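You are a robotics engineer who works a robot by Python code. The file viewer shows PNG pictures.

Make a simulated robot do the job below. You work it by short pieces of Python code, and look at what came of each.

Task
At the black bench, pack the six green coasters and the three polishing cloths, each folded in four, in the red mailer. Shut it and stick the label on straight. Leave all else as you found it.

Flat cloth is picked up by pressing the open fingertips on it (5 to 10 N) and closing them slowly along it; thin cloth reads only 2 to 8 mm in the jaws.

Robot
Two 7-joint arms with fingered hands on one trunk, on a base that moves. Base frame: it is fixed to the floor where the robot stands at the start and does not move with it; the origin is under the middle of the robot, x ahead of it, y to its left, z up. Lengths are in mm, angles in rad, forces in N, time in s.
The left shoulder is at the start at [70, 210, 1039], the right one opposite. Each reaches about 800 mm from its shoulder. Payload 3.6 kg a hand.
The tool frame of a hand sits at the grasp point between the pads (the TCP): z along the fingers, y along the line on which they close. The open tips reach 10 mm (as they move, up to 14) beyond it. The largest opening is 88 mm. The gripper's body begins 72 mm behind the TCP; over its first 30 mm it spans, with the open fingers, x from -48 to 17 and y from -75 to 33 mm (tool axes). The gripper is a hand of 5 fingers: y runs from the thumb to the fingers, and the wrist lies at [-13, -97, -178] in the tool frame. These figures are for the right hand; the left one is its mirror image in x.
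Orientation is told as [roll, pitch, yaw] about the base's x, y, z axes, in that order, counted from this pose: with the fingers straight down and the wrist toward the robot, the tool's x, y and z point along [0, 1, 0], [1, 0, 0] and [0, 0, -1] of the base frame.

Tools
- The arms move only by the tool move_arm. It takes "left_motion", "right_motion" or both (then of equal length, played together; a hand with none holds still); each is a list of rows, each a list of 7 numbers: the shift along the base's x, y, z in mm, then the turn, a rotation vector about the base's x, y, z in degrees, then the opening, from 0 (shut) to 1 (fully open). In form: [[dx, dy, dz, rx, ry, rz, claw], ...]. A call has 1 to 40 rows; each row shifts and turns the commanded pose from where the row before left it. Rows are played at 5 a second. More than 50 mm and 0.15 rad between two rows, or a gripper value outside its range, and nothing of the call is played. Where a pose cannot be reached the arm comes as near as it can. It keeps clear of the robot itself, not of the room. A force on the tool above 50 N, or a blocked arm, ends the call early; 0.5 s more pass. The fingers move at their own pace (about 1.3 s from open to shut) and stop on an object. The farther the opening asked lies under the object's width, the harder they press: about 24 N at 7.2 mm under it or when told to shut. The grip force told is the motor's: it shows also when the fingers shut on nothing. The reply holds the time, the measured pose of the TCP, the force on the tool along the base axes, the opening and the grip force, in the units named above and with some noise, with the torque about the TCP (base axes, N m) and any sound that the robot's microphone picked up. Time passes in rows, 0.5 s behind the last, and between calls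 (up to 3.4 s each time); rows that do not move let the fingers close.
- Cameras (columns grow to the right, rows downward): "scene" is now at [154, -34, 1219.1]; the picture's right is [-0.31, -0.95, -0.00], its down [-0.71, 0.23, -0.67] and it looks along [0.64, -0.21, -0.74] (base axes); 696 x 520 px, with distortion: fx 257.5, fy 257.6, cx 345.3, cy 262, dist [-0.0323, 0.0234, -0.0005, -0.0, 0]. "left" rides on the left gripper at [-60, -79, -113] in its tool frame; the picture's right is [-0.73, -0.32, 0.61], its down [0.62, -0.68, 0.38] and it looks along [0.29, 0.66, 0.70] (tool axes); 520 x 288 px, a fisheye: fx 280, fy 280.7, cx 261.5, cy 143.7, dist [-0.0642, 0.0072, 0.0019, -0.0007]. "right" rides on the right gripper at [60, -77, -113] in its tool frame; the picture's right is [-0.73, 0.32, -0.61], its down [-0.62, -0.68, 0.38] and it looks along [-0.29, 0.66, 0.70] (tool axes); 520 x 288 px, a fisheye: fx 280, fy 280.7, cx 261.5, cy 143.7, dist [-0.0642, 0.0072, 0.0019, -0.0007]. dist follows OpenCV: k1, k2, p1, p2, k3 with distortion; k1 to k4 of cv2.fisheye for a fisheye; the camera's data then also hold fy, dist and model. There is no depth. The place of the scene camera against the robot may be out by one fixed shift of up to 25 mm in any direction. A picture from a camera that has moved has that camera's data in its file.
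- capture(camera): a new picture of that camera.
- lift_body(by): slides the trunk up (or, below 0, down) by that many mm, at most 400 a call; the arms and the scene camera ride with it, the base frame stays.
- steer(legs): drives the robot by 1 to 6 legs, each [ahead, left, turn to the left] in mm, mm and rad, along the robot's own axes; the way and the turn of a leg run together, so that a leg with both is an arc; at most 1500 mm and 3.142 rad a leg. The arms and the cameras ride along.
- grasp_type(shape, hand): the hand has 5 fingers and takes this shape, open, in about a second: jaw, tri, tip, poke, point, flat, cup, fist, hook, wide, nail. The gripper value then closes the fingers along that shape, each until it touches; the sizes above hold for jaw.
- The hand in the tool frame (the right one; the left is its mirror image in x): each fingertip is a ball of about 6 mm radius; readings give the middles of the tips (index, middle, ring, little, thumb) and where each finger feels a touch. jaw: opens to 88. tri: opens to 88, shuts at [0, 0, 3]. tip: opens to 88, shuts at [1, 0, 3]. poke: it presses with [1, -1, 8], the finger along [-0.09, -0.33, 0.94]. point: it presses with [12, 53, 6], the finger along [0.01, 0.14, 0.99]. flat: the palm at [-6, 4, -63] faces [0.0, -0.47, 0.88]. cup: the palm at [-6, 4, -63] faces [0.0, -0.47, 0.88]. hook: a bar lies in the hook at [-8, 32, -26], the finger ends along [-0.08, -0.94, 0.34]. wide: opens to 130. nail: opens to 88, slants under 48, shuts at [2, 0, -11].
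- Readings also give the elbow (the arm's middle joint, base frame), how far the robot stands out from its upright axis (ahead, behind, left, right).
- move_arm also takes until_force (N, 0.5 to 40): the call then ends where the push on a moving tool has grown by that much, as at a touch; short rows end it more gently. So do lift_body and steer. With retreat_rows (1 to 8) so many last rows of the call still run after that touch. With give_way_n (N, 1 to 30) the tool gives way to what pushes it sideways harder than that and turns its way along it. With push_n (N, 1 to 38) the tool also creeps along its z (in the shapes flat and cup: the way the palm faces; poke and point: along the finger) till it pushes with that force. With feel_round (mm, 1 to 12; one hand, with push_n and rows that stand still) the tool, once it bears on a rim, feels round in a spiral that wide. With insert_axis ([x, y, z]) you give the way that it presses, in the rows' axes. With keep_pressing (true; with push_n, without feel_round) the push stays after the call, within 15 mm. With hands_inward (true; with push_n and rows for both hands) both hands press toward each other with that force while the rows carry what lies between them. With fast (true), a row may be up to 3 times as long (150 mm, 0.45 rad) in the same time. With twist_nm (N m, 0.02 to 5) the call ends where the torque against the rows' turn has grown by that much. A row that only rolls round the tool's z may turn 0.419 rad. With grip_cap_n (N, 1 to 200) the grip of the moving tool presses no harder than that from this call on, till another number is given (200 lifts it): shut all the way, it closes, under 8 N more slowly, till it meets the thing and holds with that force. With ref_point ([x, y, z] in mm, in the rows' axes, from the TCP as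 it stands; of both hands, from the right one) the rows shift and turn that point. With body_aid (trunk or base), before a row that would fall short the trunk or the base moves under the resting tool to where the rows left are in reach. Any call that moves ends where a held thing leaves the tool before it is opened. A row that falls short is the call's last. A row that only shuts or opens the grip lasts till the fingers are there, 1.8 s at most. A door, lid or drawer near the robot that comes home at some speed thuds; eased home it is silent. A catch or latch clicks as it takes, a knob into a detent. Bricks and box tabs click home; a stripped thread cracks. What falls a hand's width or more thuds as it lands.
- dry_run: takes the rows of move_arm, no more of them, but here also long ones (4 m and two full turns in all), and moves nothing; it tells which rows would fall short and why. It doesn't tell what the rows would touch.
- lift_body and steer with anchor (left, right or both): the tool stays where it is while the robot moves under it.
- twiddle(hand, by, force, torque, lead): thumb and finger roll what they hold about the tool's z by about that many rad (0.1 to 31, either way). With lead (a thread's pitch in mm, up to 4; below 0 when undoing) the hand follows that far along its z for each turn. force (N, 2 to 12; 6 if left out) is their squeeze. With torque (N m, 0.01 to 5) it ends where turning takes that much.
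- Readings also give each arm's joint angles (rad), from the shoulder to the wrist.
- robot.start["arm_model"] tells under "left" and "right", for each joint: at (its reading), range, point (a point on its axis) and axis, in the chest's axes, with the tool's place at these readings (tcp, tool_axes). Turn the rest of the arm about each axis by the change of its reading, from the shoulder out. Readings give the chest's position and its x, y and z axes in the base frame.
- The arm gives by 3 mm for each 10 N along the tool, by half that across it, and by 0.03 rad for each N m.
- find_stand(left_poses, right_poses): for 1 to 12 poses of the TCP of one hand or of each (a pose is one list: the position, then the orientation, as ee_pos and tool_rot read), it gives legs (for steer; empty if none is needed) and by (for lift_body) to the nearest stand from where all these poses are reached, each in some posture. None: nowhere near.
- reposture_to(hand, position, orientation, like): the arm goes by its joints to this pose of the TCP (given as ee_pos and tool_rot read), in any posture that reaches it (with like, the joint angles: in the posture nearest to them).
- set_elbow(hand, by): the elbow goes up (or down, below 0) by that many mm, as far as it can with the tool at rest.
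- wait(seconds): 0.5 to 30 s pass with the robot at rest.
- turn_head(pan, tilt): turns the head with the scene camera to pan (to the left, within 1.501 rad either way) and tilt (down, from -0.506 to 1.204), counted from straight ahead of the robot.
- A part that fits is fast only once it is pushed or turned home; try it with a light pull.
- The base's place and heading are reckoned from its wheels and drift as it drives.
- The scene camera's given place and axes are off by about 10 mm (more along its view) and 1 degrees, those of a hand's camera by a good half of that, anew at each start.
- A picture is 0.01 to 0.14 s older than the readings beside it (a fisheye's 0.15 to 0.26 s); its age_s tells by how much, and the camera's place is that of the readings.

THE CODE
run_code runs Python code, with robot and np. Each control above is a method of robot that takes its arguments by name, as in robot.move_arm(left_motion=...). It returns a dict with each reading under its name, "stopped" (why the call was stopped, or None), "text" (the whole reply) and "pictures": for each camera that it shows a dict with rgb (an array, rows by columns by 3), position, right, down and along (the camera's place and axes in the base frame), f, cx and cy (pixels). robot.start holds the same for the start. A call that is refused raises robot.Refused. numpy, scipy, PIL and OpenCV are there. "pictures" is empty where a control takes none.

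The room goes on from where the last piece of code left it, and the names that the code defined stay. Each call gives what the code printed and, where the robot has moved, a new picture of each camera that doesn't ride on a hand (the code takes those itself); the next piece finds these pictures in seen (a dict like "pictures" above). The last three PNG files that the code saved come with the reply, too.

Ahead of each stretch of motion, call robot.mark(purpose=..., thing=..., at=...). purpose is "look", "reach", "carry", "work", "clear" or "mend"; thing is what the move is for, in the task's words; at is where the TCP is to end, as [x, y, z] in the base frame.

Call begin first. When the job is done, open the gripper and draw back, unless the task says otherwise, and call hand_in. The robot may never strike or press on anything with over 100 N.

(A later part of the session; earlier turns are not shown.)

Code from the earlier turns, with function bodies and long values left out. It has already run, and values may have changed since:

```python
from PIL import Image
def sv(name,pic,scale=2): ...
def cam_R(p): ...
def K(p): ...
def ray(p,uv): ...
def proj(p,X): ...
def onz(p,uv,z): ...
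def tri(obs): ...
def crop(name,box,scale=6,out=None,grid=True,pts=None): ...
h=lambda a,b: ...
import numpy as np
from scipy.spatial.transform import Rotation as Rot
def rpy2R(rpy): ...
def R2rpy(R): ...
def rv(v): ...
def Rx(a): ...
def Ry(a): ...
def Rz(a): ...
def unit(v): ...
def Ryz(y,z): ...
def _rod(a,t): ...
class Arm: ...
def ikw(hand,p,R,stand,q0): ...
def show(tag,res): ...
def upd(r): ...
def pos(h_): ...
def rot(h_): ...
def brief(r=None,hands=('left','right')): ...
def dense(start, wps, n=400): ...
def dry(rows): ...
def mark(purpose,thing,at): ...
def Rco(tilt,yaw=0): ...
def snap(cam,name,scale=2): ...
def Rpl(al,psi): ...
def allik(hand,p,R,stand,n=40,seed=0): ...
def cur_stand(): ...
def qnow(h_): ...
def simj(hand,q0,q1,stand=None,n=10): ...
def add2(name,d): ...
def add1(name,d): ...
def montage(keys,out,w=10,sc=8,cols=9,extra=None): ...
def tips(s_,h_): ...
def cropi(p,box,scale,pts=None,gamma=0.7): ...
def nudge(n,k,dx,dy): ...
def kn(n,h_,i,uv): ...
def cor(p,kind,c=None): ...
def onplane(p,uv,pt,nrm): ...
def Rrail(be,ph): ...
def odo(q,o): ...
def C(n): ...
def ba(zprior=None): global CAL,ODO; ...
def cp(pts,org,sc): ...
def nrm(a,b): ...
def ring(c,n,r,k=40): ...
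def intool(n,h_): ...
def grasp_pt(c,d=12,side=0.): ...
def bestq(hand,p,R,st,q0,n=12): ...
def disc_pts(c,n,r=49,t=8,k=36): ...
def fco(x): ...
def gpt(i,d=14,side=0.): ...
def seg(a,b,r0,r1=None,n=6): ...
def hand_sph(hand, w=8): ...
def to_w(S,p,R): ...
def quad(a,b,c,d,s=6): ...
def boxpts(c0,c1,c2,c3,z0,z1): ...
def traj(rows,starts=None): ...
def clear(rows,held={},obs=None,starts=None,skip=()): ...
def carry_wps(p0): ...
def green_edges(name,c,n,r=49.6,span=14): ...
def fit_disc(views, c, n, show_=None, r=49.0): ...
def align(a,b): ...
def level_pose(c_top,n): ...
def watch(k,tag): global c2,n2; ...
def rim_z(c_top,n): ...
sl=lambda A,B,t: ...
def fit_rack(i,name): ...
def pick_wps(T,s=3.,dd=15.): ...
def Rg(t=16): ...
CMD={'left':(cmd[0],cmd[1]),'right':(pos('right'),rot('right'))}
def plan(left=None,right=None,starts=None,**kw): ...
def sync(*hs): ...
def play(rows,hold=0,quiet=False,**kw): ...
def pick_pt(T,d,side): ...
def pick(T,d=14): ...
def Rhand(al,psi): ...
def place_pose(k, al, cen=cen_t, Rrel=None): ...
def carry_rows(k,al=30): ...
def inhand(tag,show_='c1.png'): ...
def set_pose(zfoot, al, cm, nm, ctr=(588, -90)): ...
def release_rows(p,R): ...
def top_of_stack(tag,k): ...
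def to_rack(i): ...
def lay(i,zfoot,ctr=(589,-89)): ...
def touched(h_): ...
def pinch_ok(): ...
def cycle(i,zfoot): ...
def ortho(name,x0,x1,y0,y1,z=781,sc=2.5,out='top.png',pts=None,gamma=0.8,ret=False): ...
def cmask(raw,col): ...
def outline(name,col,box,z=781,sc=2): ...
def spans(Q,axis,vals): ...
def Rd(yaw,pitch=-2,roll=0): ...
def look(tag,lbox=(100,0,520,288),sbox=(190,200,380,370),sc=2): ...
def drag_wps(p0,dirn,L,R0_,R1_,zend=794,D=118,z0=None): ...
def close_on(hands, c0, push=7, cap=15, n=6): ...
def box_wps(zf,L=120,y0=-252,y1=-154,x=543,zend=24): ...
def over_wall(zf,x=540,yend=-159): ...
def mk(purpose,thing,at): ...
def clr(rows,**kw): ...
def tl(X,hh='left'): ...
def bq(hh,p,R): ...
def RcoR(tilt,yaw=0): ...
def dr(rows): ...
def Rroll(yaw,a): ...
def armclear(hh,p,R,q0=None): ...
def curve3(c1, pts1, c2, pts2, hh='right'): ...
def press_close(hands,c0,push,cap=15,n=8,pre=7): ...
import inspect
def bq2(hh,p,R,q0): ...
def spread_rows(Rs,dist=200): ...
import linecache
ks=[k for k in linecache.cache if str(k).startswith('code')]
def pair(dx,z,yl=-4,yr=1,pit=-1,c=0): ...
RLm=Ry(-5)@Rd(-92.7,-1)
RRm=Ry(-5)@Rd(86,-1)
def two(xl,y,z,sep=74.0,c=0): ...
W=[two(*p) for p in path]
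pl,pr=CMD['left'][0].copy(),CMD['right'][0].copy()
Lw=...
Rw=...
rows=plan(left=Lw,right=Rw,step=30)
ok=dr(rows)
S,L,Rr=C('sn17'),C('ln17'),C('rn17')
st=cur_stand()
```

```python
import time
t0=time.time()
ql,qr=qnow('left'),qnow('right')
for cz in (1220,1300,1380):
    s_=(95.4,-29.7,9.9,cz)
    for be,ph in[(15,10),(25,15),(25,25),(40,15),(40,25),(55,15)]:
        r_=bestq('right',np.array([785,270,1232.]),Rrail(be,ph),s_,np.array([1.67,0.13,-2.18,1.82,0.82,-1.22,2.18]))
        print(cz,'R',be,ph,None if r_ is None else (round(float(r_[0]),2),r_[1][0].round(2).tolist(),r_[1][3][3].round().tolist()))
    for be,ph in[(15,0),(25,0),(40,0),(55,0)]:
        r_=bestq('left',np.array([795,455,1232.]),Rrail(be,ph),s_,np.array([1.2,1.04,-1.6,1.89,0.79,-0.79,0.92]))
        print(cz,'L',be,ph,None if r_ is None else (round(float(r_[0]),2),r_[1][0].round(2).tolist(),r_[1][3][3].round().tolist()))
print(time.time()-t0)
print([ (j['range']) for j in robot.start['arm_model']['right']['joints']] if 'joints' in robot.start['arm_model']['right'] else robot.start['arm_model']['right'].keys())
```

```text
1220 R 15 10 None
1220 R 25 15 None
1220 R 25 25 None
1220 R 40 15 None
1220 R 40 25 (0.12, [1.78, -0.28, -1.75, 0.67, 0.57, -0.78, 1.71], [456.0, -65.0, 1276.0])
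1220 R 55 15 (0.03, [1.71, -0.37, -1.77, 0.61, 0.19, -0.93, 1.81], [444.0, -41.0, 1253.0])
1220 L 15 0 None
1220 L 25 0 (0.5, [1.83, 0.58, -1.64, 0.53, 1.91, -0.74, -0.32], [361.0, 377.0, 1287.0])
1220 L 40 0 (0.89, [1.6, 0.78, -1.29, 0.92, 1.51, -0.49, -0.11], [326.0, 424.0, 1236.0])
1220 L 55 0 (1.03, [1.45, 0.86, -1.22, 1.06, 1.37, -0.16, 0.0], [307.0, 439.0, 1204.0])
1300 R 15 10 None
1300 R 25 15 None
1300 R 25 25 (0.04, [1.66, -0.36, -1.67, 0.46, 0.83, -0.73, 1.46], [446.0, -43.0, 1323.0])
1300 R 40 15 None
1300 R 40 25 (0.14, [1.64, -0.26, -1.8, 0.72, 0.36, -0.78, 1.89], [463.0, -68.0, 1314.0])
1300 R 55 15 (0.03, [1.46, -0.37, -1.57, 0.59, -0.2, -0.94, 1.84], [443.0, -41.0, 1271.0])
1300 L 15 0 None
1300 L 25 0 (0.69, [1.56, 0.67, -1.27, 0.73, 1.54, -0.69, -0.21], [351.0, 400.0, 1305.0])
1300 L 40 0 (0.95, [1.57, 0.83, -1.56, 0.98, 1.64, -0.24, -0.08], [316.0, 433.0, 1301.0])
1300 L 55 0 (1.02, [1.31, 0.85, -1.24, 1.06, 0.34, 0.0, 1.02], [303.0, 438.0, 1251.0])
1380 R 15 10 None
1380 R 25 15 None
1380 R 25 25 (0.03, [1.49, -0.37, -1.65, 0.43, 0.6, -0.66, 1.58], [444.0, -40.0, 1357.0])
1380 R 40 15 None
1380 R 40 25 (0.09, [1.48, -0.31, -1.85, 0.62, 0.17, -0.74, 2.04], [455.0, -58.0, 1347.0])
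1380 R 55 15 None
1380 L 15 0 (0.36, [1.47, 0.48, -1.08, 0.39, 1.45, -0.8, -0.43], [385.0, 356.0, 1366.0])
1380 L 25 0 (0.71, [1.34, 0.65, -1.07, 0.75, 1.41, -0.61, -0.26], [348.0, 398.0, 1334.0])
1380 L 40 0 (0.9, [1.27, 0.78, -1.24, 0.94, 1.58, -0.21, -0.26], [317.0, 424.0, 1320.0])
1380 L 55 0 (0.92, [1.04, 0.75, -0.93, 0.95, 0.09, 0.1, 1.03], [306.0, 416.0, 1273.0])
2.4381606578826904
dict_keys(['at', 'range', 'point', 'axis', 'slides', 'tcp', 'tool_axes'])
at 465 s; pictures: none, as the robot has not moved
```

```python
print(np.round(robot.start['arm_model']['right']['range'],2).tolist())
for cz in (1120,1190,1260,1330):
    s_=(95.4,-29.7,9.9,cz)
    for be,ph in[(30,35),(30,45),(40,30),(40,40),(50,25),(50,35),(60,25),(60,35)]:
        r_=bestq('right',np.array([785,262,1230.]),Rrail(be,ph),s_,np.array([1.67,0.13,-2.18,1.82,0.82,-1.22,2.18]))
        print(cz,'R',be,ph,None if r_ is None else (round(float(r_[0]),2),r_[1][0].round(2).tolist(),r_[1][3][3].round().tolist()))
    for be,ph in[(35,0),(45,0)]:
        r_=bestq('left',np.array([795,455,1232.]),Rrail(be,ph),s_,np.array([1.2,1.04,-1.6,1.89,0.79,-0.79,0.92]))
        print(cz,'L',be,ph,None if r_ is None else (round(float(r_[0]),2),r_[1][0].round(2).tolist(),r_[1][3][3].round().tolist()))
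```

```text
[[-1.15, 2.97], [-0.4, 2.57], [-2.57, 2.57], [0.03, 2.51], [-2.86, 2.86], [-1.41, 1.41], [-3.0, 3.0]]
1120 R 30 35 (0.03, [1.93, -0.37, -1.63, 0.28, 1.25, -0.64, 1.15], [428.0, -43.0, 1216.0])
1120 R 30 45 (0.21, [1.9, -0.19, -1.63, 0.58, 1.12, -0.53, 1.41], [458.0, -90.0, 1216.0])
1120 R 40 30 (0.12, [1.91, -0.28, -1.63, 0.55, 0.79, -0.7, 1.47], [445.0, -66.0, 1215.0])
1120 R 40 40 (0.24, [1.86, -0.16, -1.56, 0.71, 0.67, -0.59, 1.61], [466.0, -98.0, 1205.0])
1120 R 50 25 (0.13, [1.92, -0.27, -1.76, 0.65, 0.55, -0.75, 1.7], [446.0, -68.0, 1215.0])
1120 R 50 35 (0.24, [1.84, -0.16, -1.6, 0.78, 0.35, -0.66, 1.78], [468.0, -98.0, 1199.0])
1120 R 60 25 (0.16, [1.9, -0.24, -1.84, 0.76, 0.26, -0.79, 1.94], [454.0, -77.0, 1209.0])
1120 R 60 35 (0.26, [1.82, -0.14, -1.7, 0.85, 0.04, -0.67, 2.04], [472.0, -104.0, 1193.0])
1120 L 35 0 (0.4, [1.8, 0.5, -0.94, 0.43, 1.36, -0.86, -0.38], [369.0, 360.0, 1202.0])
1120 L 45 0 (0.74, [1.69, 0.68, -1.06, 0.78, 1.43, -0.63, -0.21], [343.0, 404.0, 1165.0])
1190 R 30 35 (0.2, [1.8, -0.2, -1.59, 0.68, 0.82, -0.69, 1.53], [466.0, -87.0, 1257.0])
1190 R 30 45 (0.3, [1.74, -0.1, -1.54, 0.79, 0.71, -0.56, 1.66], [480.0, -113.0, 1242.0])
1190 R 40 30 (0.21, [1.8, -0.19, -1.68, 0.77, 0.55, -0.74, 1.72], [467.0, -89.0, 1256.0])
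1190 R 40 40 (0.3, [1.73, -0.1, -1.59, 0.86, 0.4, -0.62, 1.83], [481.0, -114.0, 1239.0])
1190 R 50 25 (0.18, [1.82, -0.22, -1.82, 0.81, 0.36, -0.82, 1.9], [463.0, -81.0, 1257.0])
1190 R 50 35 (0.28, [1.73, -0.12, -1.67, 0.9, 0.15, -0.71, 1.98], [480.0, -109.0, 1237.0])
1190 R 60 25 (0.18, [1.8, -0.22, -1.89, 0.85, 0.1, -0.87, 2.09], [466.0, -83.0, 1248.0])
1190 R 60 35 (0.29, [1.71, -0.12, -1.75, 0.92, -0.13, -0.75, 2.19], [481.0, -110.0, 1229.0])
1190 L 35 0 (0.73, [1.87, 0.7, -1.71, 0.76, 1.91, -0.53, -0.23], [334.0, 406.0, 1261.0])
1190 L 45 0 (0.91, [1.63, 0.8, -1.29, 0.95, 1.51, -0.43, -0.1], [321.0, 427.0, 1212.0])
1260 R 30 35 (0.25, [1.66, -0.15, -1.59, 0.79, 0.57, -0.69, 1.7], [478.0, -99.0, 1287.0])
1260 R 30 45 (0.33, [1.6, -0.07, -1.54, 0.87, 0.45, -0.55, 1.84], [488.0, -121.0, 1271.0])
1260 R 40 30 (0.23, [1.68, -0.17, -1.72, 0.84, 0.35, -0.76, 1.89], [476.0, -95.0, 1290.0])
1260 R 40 40 (0.32, [1.6, -0.08, -1.6, 0.91, 0.17, -0.63, 1.99], [487.0, -118.0, 1268.0])
1260 R 50 25 (0.19, [1.7, -0.21, -1.87, 0.85, 0.19, -0.85, 2.05], [470.0, -83.0, 1291.0])
1260 R 50 35 (0.29, [1.61, -0.11, -1.71, 0.92, -0.04, -0.73, 2.13], [484.0, -110.0, 1268.0])
1260 R 60 25 (0.18, [1.64, -0.22, -1.89, 0.85, -0.08, -0.92, 2.17], [471.0, -82.0, 1274.0])
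1260 R 60 35 (0.28, [1.57, -0.12, -1.75, 0.91, -0.33, -0.78, 2.29], [483.0, -108.0, 1254.0])
1260 L 35 0 (0.86, [1.57, 0.76, -1.3, 0.89, 1.52, -0.52, -0.12], [330.0, 421.0, 1267.0])
1260 L 45 0 (0.98, [1.61, 0.85, -1.55, 1.02, 1.59, -0.2, -0.03], [310.0, 437.0, 1271.0])
1330 R 30 35 (0.25, [1.55, -0.15, -1.65, 0.8, 0.39, -0.65, 1.87], [479.0, -100.0, 1321.0])
1330 R 30 45 (0.32, [1.47, -0.08, -1.55, 0.85, 0.21, -0.51, 2.0], [486.0, -119.0, 1300.0])
1330 R 40 30 (0.23, [1.54, -0.17, -1.74, 0.83, 0.16, -0.75, 2.02], [476.0, -92.0, 1318.0])
1330 R 40 40 (0.31, [1.46, -0.1, -1.61, 0.88, -0.06, -0.61, 2.14], [484.0, -115.0, 1296.0])
1330 R 50 25 (0.16, [1.56, -0.24, -1.91, 0.79, 0.03, -0.86, 2.16], [468.0, -76.0, 1319.0])
1330 R 50 35 (0.26, [1.48, -0.14, -1.76, 0.86, -0.23, -0.73, 2.28], [479.0, -103.0, 1299.0])
1330 R 60 25 (0.15, [1.48, -0.25, -1.89, 0.75, -0.27, -0.91, 2.26], [464.0, -73.0, 1296.0])
1330 R 60 35 (0.24, [1.41, -0.16, -1.74, 0.81, -0.55, -0.78, 2.4], [474.0, -98.0, 1278.0])
1330 L 35 0 (0.89, [1.36, 0.76, -1.13, 0.92, 1.41, -0.45, -0.15], [326.0, 421.0, 1292.0])
1330 L 45 0 (0.97, [1.34, 0.83, -1.26, 1.01, 1.48, -0.17, -0.12], [310.0, 433.0, 1286.0])
at 465 s; pictures: none, as the robot has not moved
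```

```python
for be,ph in[(35,33),(35,40)]:
    fs=robot.find_stand(left_poses=[[795,455,1232]+[float(v) for v in R2rpy(Rrail(35,0))]],right_poses=[[785,262,1230]+[float(v) for v in R2rpy(Rrail(be,ph))]])
    print(fs['text'][:300])
```

```text
legs: None
by: None
legs: []
by: 200.0
at 465 s; pictures: scene
```

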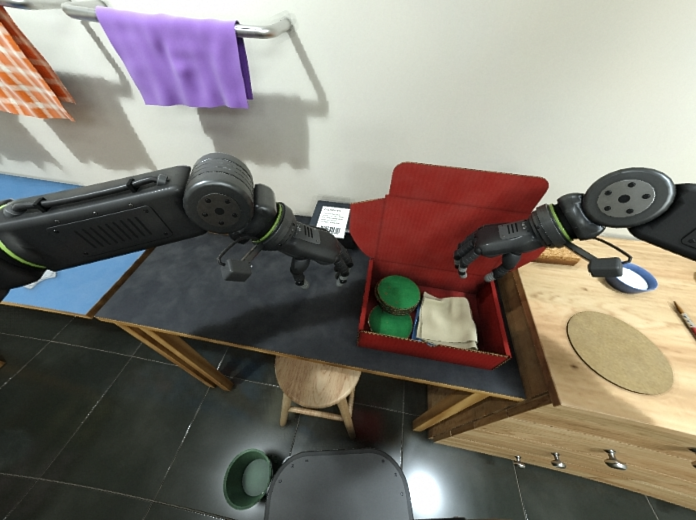

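```python
def fs_(L=None,R_=None):
    kw={}
    if L is not None: kw['left_poses']=[[float(v) for v in p]+[float(v) for v in R2rpy(R)] for p,R in L]
    if R_ is not None: kw['right_poses']=[[float(v) for v in p]+[float(v) for v in R2rpy(R)] for p,R in R_]
    f=robot.find_stand(**kw);return f['text'].replace('\n',' ')[:120]
for be,ph in[(35,30),(35,35),(35,45),(35,55),(45,30),(45,35),(45,45),(55,30),(55,35),(55,45),(25,45),(25,55)]:
    print(be,ph,fs_(R_=[((785,262,1230),Rrail(be,ph))]))
print('L',fs_(L=[((795,455,1232),Rrail(35,0))]))
```

```text
35 30 legs: [[-75.0, 0.0, 0.0], [0.0, 0.0, 1.047]] by: 0.0
35 35 legs: [[-75.0, 0.0, 0.0], [0.0, 0.0, 1.047]] by: 0.0
35 45 legs: [[-75.0, 0.0, 0.0], [0.0, 0.0, 1.047]] by: 0.0
35 55 legs: [[-75.0, 0.0, 0.0], [0.0, 0.0, 1.047]] by: 0.0
45 30 legs: [[-75.0, 0.0, 0.0], [0.0, 0.0, 1.047]] by: 0.0
45 35 legs: [[-75.0, 0.0, 0.0], [0.0, 0.0, 1.047]] by: 0.0
45 45 legs: [[-75.0, 0.0, 0.0], [0.0, 0.0, 1.047]] by: 0.0
55 30 legs: [[-75.0, 0.0, 0.0], [0.0, 0.0, 1.047]] by: 0.0
55 35 legs: [[-75.0, 0.0, 0.0], [0.0, 0.0, 1.047]] by: 0.0
55 45 legs: [[-75.0, 0.0, 0.0], [0.0, 0.0, 1.047]] by: 0.0
25 45 legs: [[-75.0, 0.0, 0.0], [0.0, 0.0, 1.047]] by: 0.0
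25 55 legs: [[-75.0, 0.0, 0.0], [0.0, 0.0, 1.047]] by: 0.0
L legs: [] by: 200.0
at 465 s; pictures: scene
```

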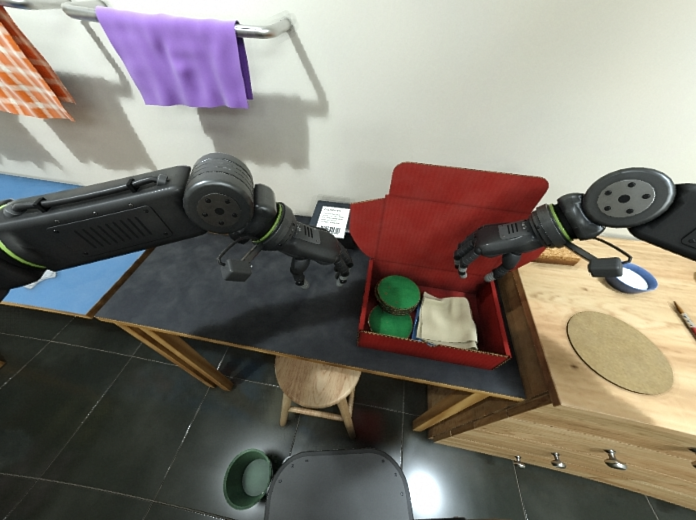

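```python
def longrow(h_,p,R,c=.5):
    p0,R0_=CMD[h_];return [float(v) for v in np.r_[np.array(p,float)-p0,Rot.from_matrix(R@R0_.T).as_rotvec(degrees=True),c]]
for be,ph in[(35,30),(35,40),(45,35)]:
    d=robot.dry_run(right_motion=[longrow('right',(785,262,1230),Rrail(be,ph))]);print(be,ph,d['text'][:600]);print()
d=robot.dry_run(left_motion=[longrow('left',(795,455,1232),Rrail(35,0))]);print(d['text'][:600])
```

```text
35 30 every row is in reach
right fingertips at the last pose, as now bent (base frame): [[803.0, 268.0, 1242.0], [807.0, 256.0, 1237.0], [810.0, 242.0, 1233.0], [809.0, 226.0, 1235.0], [768.0, 263.0, 1216.0]]

35 40 every row is in reach
right fingertips at the last pose, as now bent (base frame): [[802.0, 268.0, 1243.0], [808.0, 257.0, 1236.0], [812.0, 244.0, 1230.0], [813.0, 228.0, 1230.0], [768.0, 264.0, 1216.0]]

45 35 every row is in reach
right fingertips at the last pose, as now bent (base frame): [[800.0, 268.0, 1245.0], [806.0, 256.0, 1240.0], [810.0, 243.0, 1236.0], [810.0, 227.0, 1237.0], [771.0, 263.0, 1213.0]]

every row is in reach
left fingertips at the last pose, as now bent (base frame): [[819.0, 450.0, 1246.0], [819.0, 464.0, 1246.0], [818.0, 478.0, 1248.0], [813.0, 491.0, 1257.0], [773.0, 455.0, 1214.0]]
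at 465 s; pictures: scene
```

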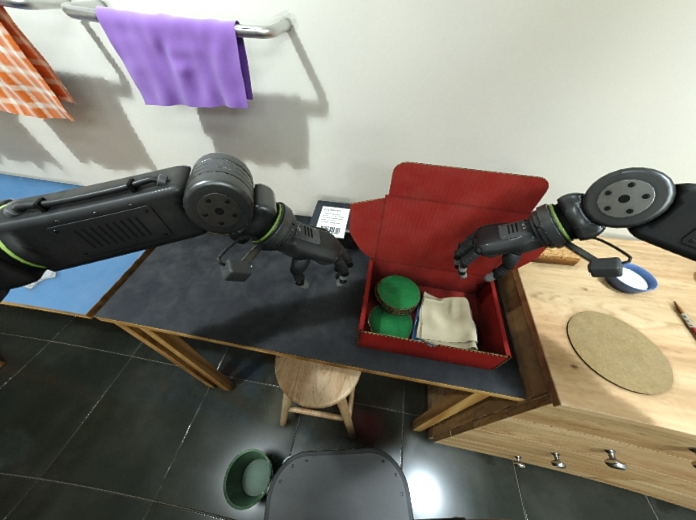

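```python
mk('reach','purple polishing cloth',pos('right')+[0,0,150])
r=upd(robot.lift_body(by=150));brief(r,['left','right']);sync()
st=cur_stand();print(st)
look('p0',sbox=(60,0,330,200))
```

```text
t 467.1 stopped: None
  left [490.5, 59.9, 1114.1] [-0.005, -0.028, -1.26] F [0.2, -0.6, -1.0] w 43.2 gf 0.0 q [1.48, 0.75, -1.4, 2.11, 1.63, -1.03, -0.09] elb [332.0, 417.0, 1252.0]
  right [553.0, -205.0, 1102.2] [-0.002, -0.019, 1.429] F [0.2, 2.7, 1.9] w 32.0 gf 0.0 q [1.85, 1.39, -1.84, 2.06, 2.03, -1.01, -0.72] elb [331.0, -502.0, 1285.0]
(96.1, -29.9, np.float64(9.91216985576324), 1269.2)
at 467 s; pictures: scene, c2.png, c1.png
```

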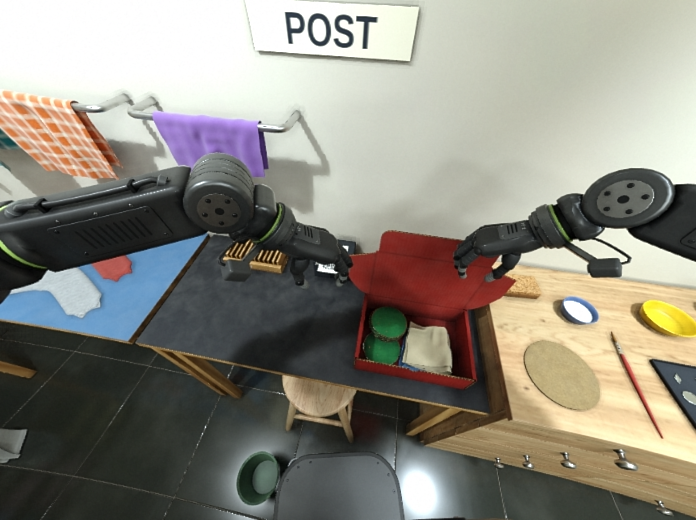

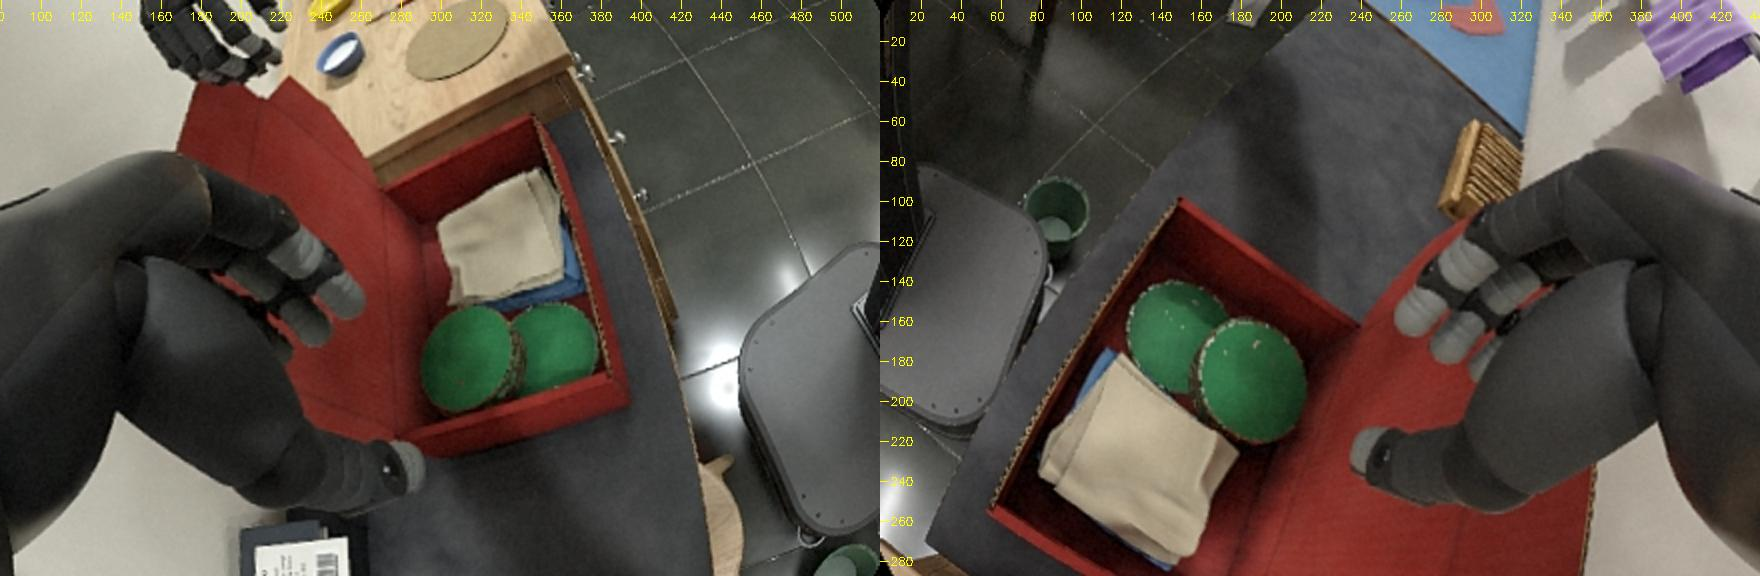

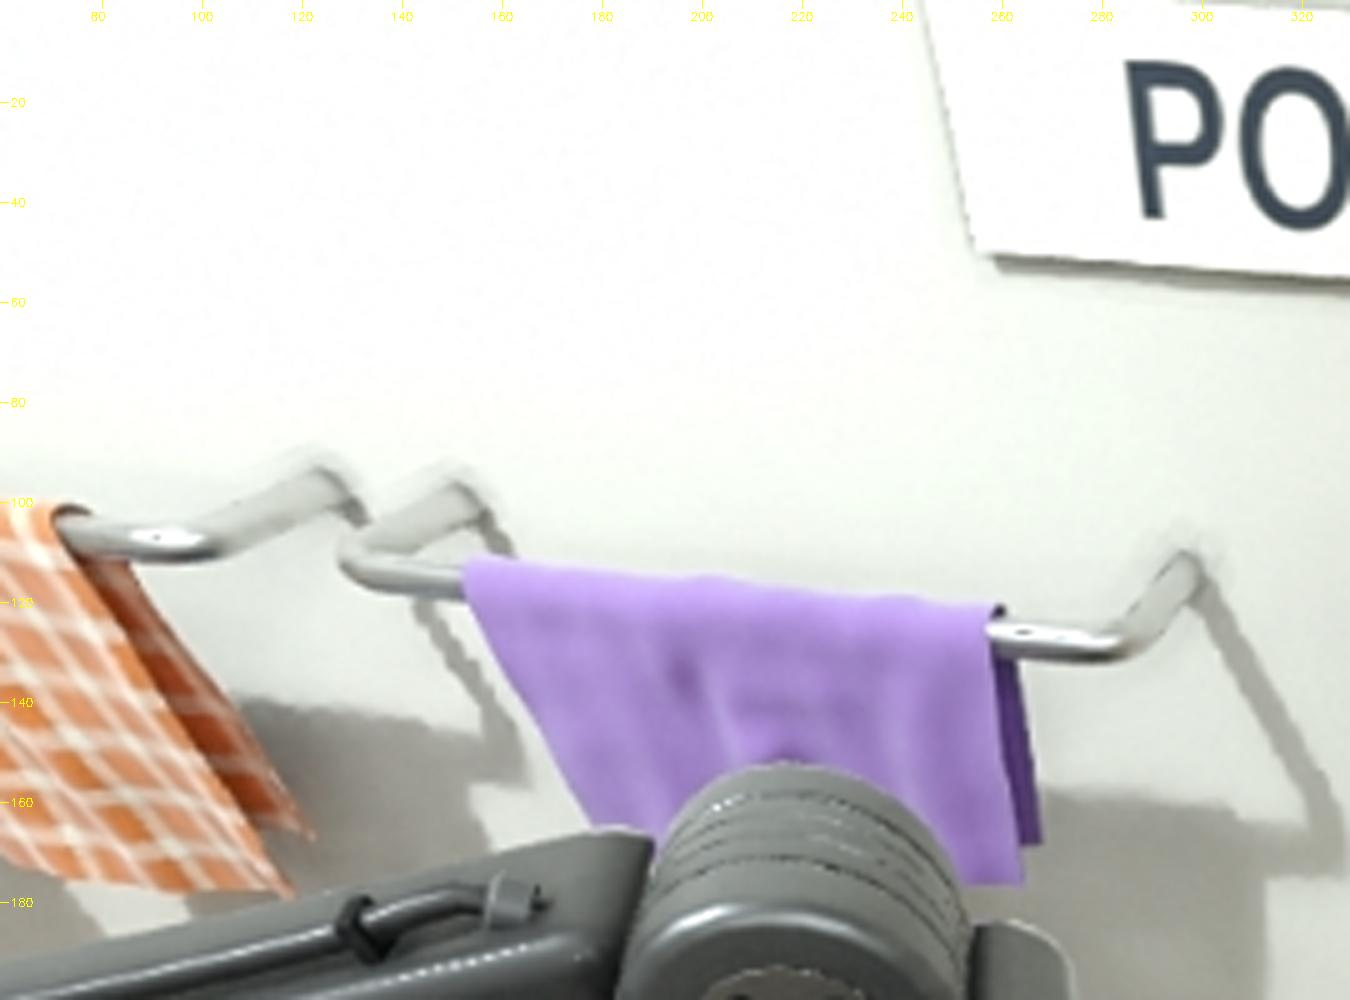

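```python
S0,S1,Rr=C('sn17'),C('sp0'),C('rp0')
a=cropi('sn17',(215,5,295,115),8,None,1.0);b=cropi('sp0',(235,95,315,205),8,None,1.0)
Image.fromarray(np.hstack([a,b])).save('c1.png')
a=cropi('sn17',(55,0,135,40),10,None,1.0);b=cropi('sp0',(110,90,190,130),10,None,1.0)
Image.fromarray(np.hstack([a,b])).save('c2.png')
Image.fromarray(cropi('rp0',(370,0,520,90),8,None,.9)).save('c3.png')
```

```text
at 467 s; pictures: c1.png, c2.png, c3.png
```

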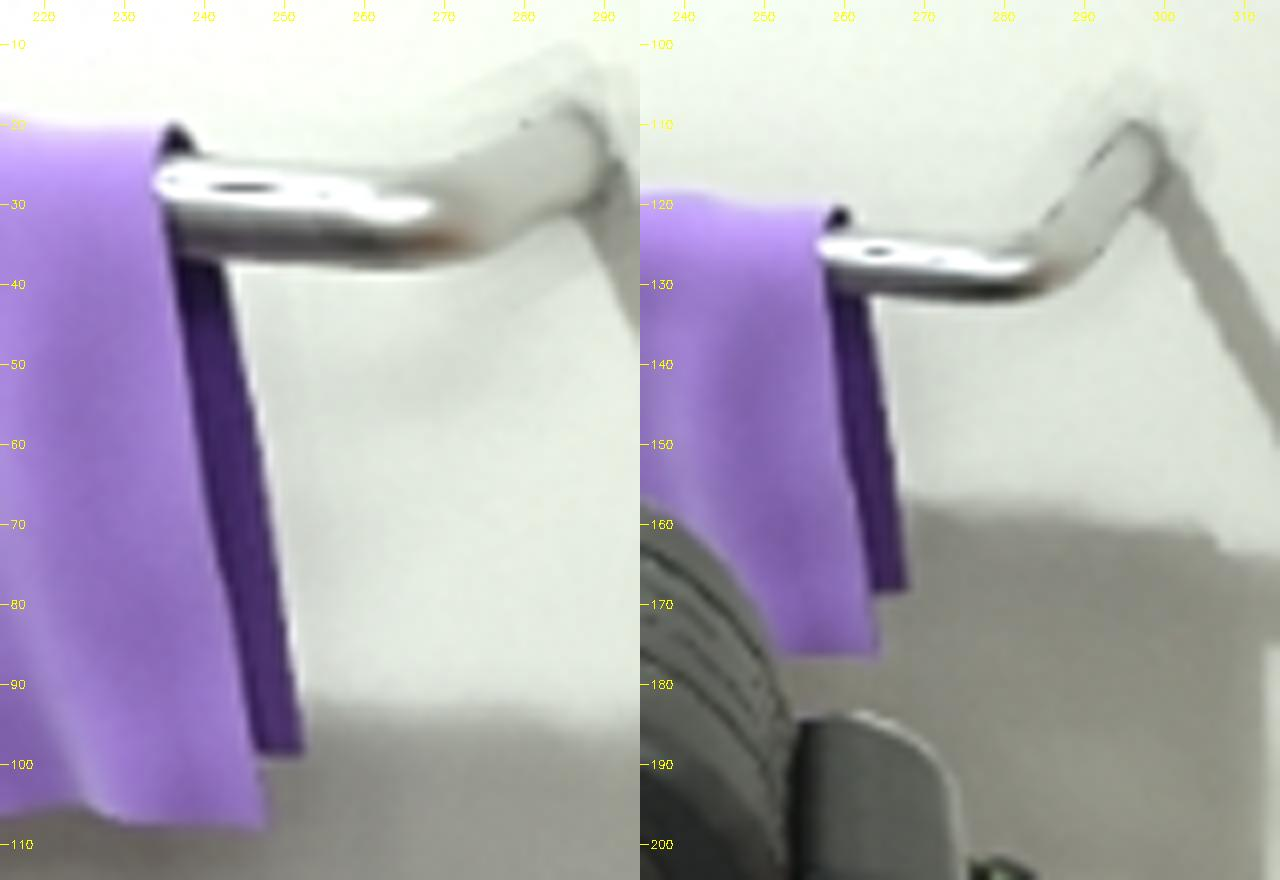

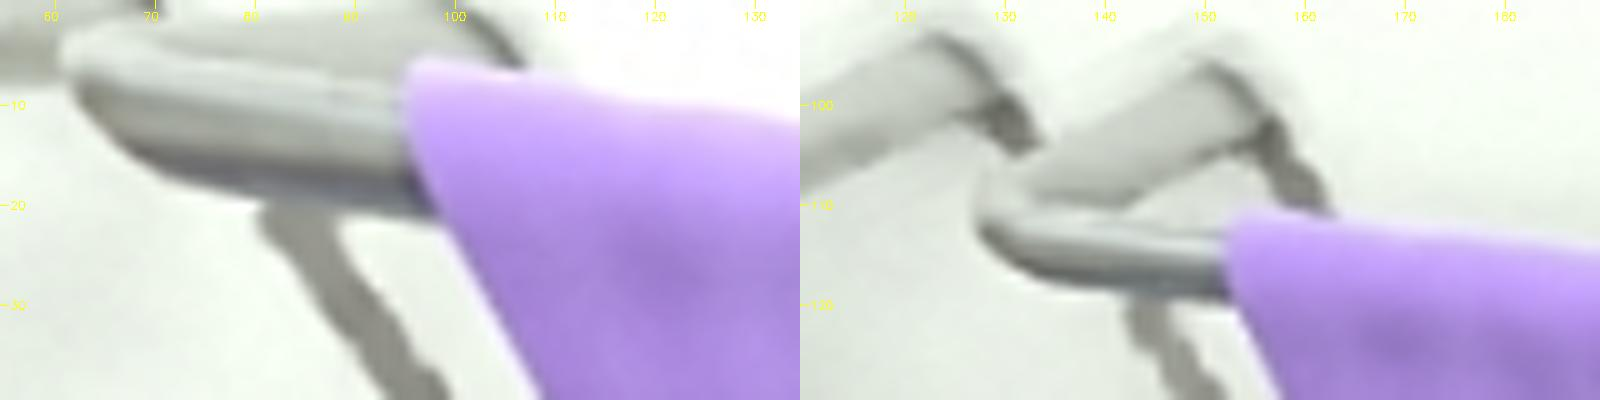

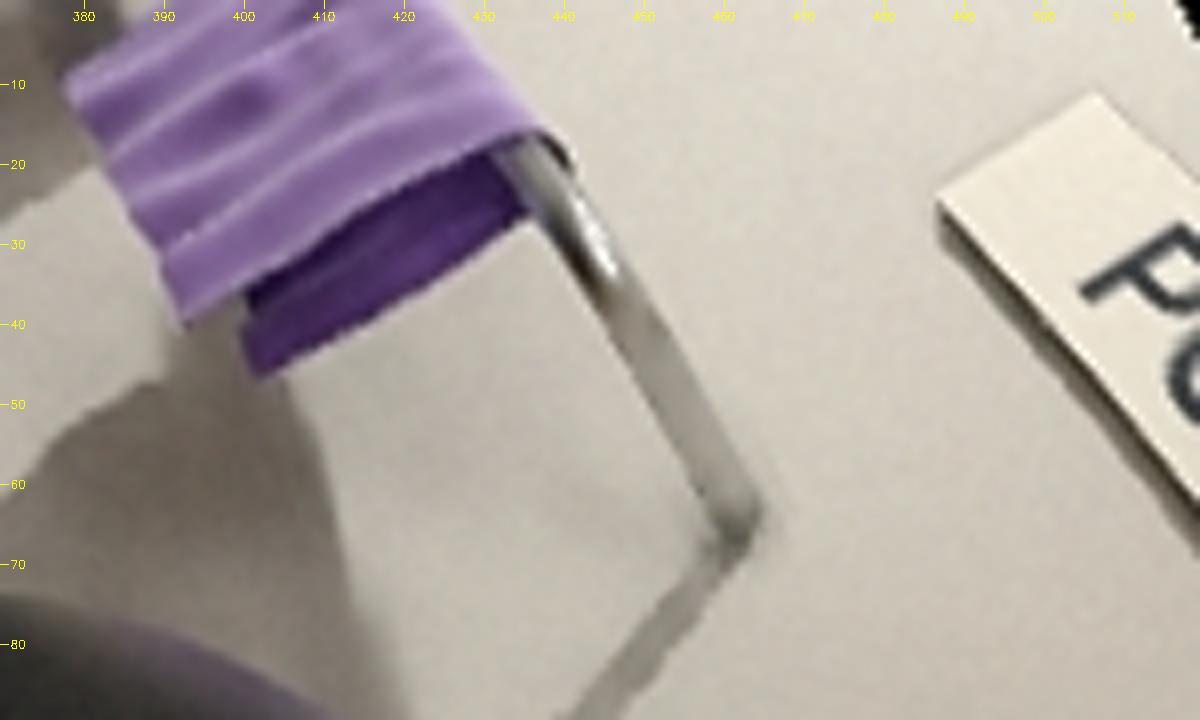

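```python
print('top R',tri([(S0,(236.3,20.3)),(S1,(259.5,120.4)),(Rr,(440,18.5))]))
print('rail R ctr',tri([(S0,(238,30.3)),(S1,(260,127.3)),(Rr,(435.5,21))]))
print('front hem R',tri([(S0,(247.6,108)),(S1,(264.3,176.4)),(Rr,(393,40))]))
print('back hem R',tri([(S0,(252.4,98.8)),(S1,(268,168.5)),(Rr,(402,47))]))
print('front hem L',tri([(S0,(145,104)),(Rr,(377.5,10))]))
print('top L',tri([(S0,(96.5,5.6)),(S1,(153.5,111))]))
print('rail L ctr',tri([(S0,(99,15.3)),(S1,(155,116.5))]))
print('wall pt',tri([(S0,(286,24)),(S1,(296.5,114)),(Rr,(460,63))]))
```

```text
top R (array([ 780.6,  240.9, 1241. ]), array([0.7, 0.6, 0.1]))
rail R ctr (array([ 779.9,  242.1, 1228.6]), array([1. , 1.2, 0.5]))
front hem R (array([ 768.4,  253.5, 1118.8]), array([1.1, 1. , 2.1]))
back hem R (array([ 792.8,  250.8, 1126.3]), array([0.3, 1.6, 1.8]))
front hem L (array([ 789. ,  490.8, 1103.1]), array([0.7, 0.7]))
top L (array([ 783.8,  474.5, 1242. ]), array([0., 0.]))
rail L ctr (array([ 781.4,  476.7, 1231.9]), array([0.8, 0.8]))
wall pt (array([ 858. ,  184.1, 1228.5]), array([1.3, 0.2, 1.3]))
at 467 s; pictures: none, as the robot has not moved
```

```python
Zr=Rz(-2.4)
RpR=Zr@Rrail(32,32);RpL=Zr@Rrail(58,0)
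nR=Zr@np.array([np.sin(np.radians(32)),0,-np.cos(np.radians(32))]);nL=Zr@np.array([np.sin(np.radians(58)),0,-np.cos(np.radians(58))])
gR=np.array([781,264,1230.]);gL=np.array([789,455,1231.])
Rl,Rr_=CMD['left'][1],CMD['right'][1]
Lw=[(np.array([530,200,1160.]),sl(Rl,RpL,.3),.55),(np.array([630,390,1250.]),sl(Rl,RpL,.8),.6),(gL-70*nL,RpL,.6)]
Rw=[(np.array([555,-90,1165.]),sl(Rr_,RpR,.3),.45),(np.array([640,130,1280.]),sl(Rr_,RpR,.8),.6),(gR-70*nR,RpR,.6)]
rows=plan(left=Lw,right=Rw,step=42,rstep=8)
ok=dr(rows);clr(rows)
rows2=plan(left=[(gL,RpL,.6)],right=[(gR,RpR,.6)],starts={'left':Lw[-1],'right':Rw[-1]},step=20)
dr({k:rows[k]+rows2[k] for k in rows})
```

```text
16 every row is in reach
{'r:lid': (40, 1)}
21 every row is in reach
at 467 s; pictures: scene
```

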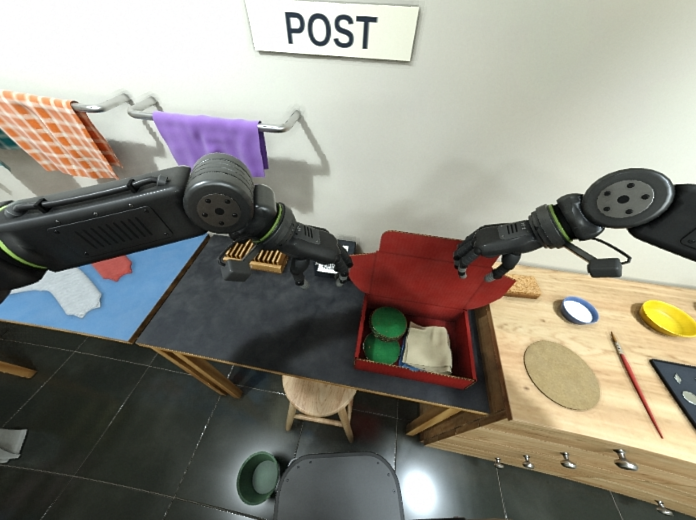

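```python
mk('reach','purple polishing cloth',gR)
r=play(rows,hold=1)
snap('left','lp1',0);snap('right','rp1',0);snap('scene','sp1',0)
Image.fromarray(cropi('lp1',(0,0,520,288),3,None,.9)).save('c1.png')
Image.fromarray(cropi('rp1',(0,0,520,288),3,None,.9)).save('c2.png')
```

```text
t 471.7 stopped: None
  left [728.8, 457.4, 1269.1] [-0.009, -1.011, -0.03] F [-0.5, -1.7, -3.6] w 51.8 gf 0.1 q [1.18, 1.08, -0.96, 1.43, 0.98, -0.16, 0.36] elb [237.0, 473.0, 1222.0]
  right [744.9, 265.2, 1289.4] [0.553, -0.56, -0.042] F [-0.1, 1.7, -2.4] w 51.1 gf 0.1 q [1.79, -0.12, -1.59, 1.01, 0.58, -0.96, 1.77] elb [476.0, -108.0, 1335.0]
  ! left joints allow a turn about the tool's z of: [0.0, -3.142]
  ! right joints allow a turn about the tool's z of: [0.524, -1.571]
at 472 s; pictures: scene, c1.png, c2.png
```

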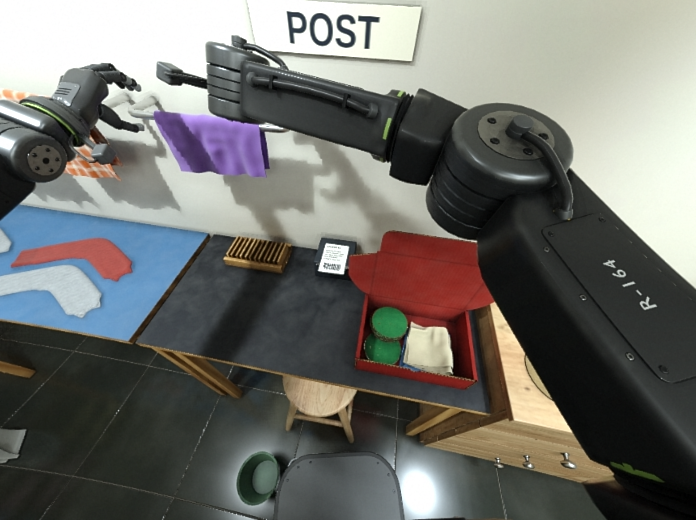

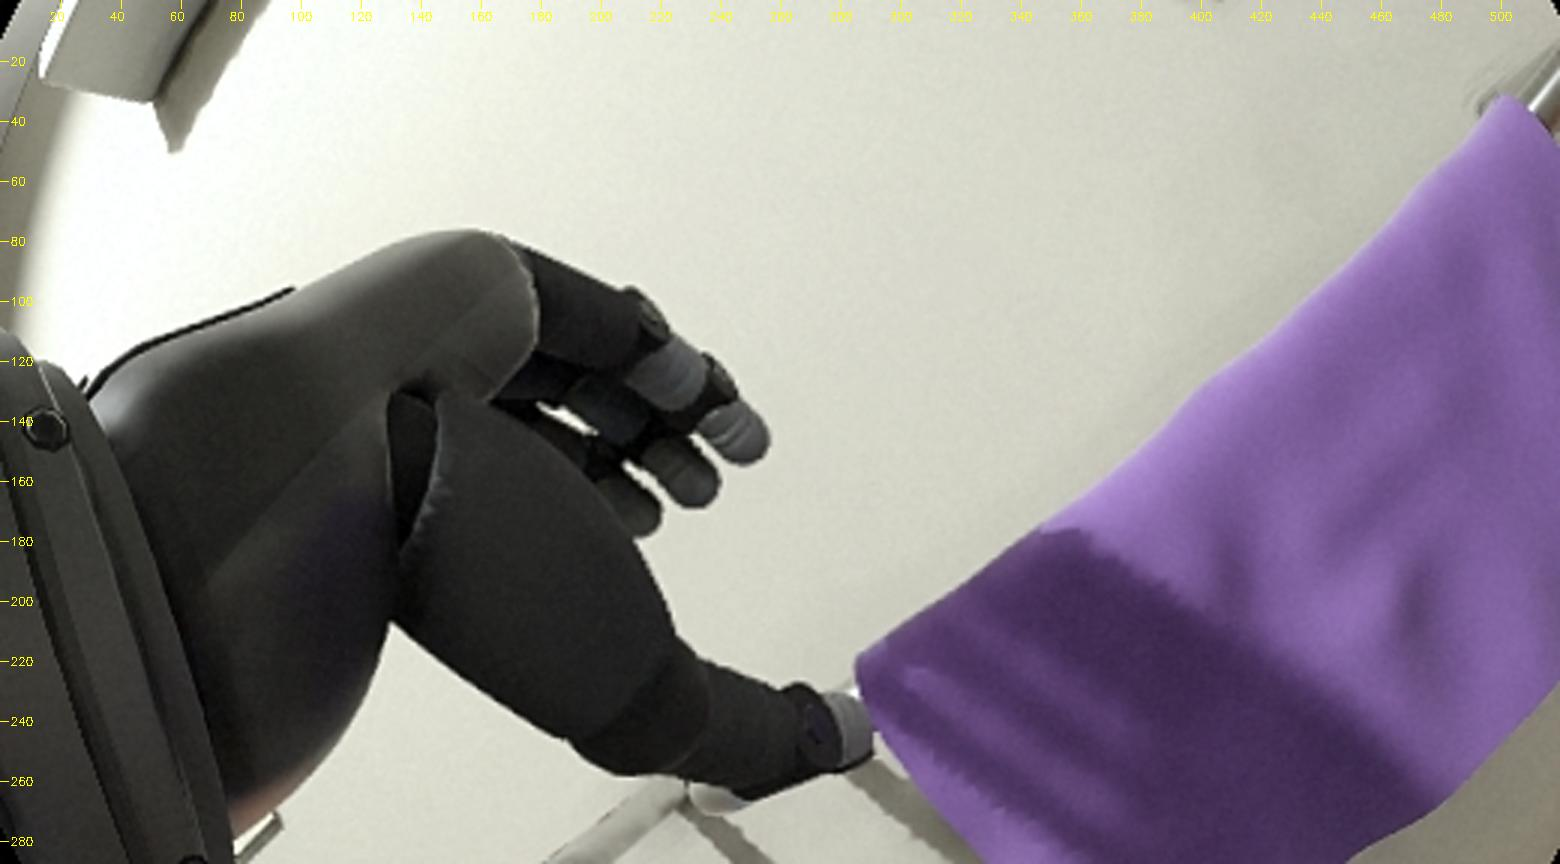

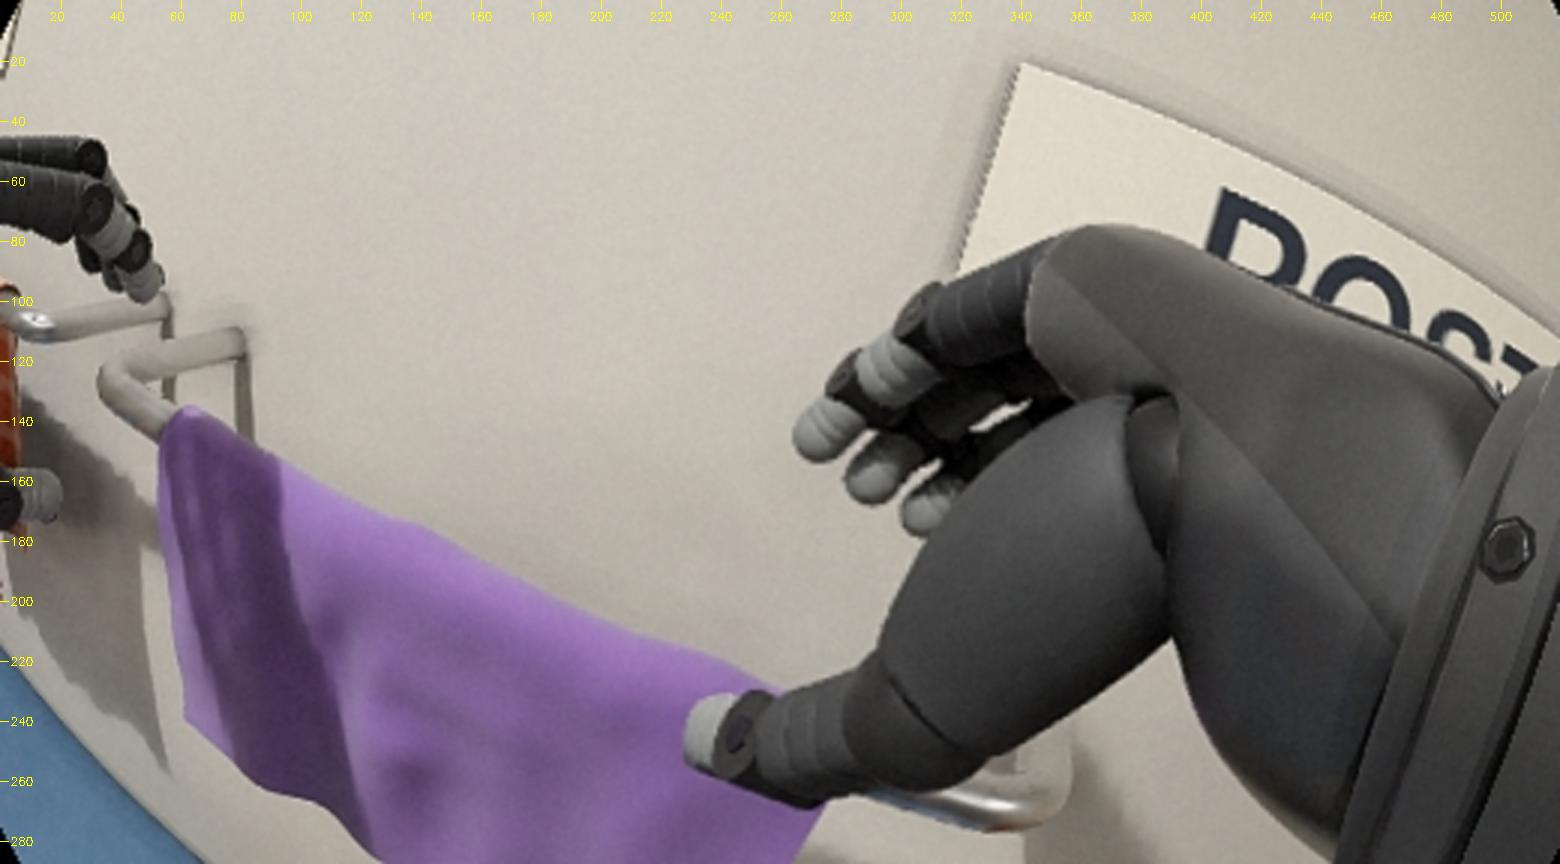

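```python
L,Rr,S2=C('lp1'),C('rp1'),C('sp1')
print('top L',tri([(L,(286,218)),(Rr,(63,135))]),tri([(L,(286,218)),(Rr,(63,135)),(S1,(153.5,111)),(S0,(96.5,5.6))]))
print('top R',tri([(L,(501,31.5)),(S1,(259.5,120.4)),(C('rp0'),(440,18.5))]))
print('front hem L',tri([(Rr,(61.5,239)),(S0,(145,104)),(C('rp0'),(377.5,10))]))
# overlay rail guess
from PIL import ImageDraw
def ov(name,c,box,sc,pts):
    im=Image.fromarray(cropi(name,box,sc,None,.9));d=ImageDraw.Draw(im)
    for p in pts:
        u=np.ravel(proj(c,np.array(p,float)));x,y=(u[0]-box[0])*sc,(u[1]-box[1])*sc;d.ellipse([x-2,y-2,x+2,y+2],fill=(0,255,0))
    return np.array(im)
A=np.array([779.5,242,1229.5]);B=np.array([789.5,482,1230.5])
pts=[A+(B-A)*t for t in np.linspace(-.22,1.25,40)]
Image.fromarray(np.vstack([ov('rp1',Rr,(0,90,400,288),4,pts),ov('lp1',L,(120,0,520,288),4,pts)])).save('c1.png')
```

```text
top L (array([ 790.6,  473.6, 1240.5]), array([0.9, 0.9])) (array([ 786.1,  473.5, 1241.5]), array([1. , 3.8, 2.3, 2.3]))
top R (array([ 779.2,  239.2, 1240.8]), array([0.7, 0.8, 0.3]))
front hem L (array([ 781.8,  480.5, 1104.7]), array([2.6, 3.3, 3.1]))
at 472 s; pictures: c1.png
```

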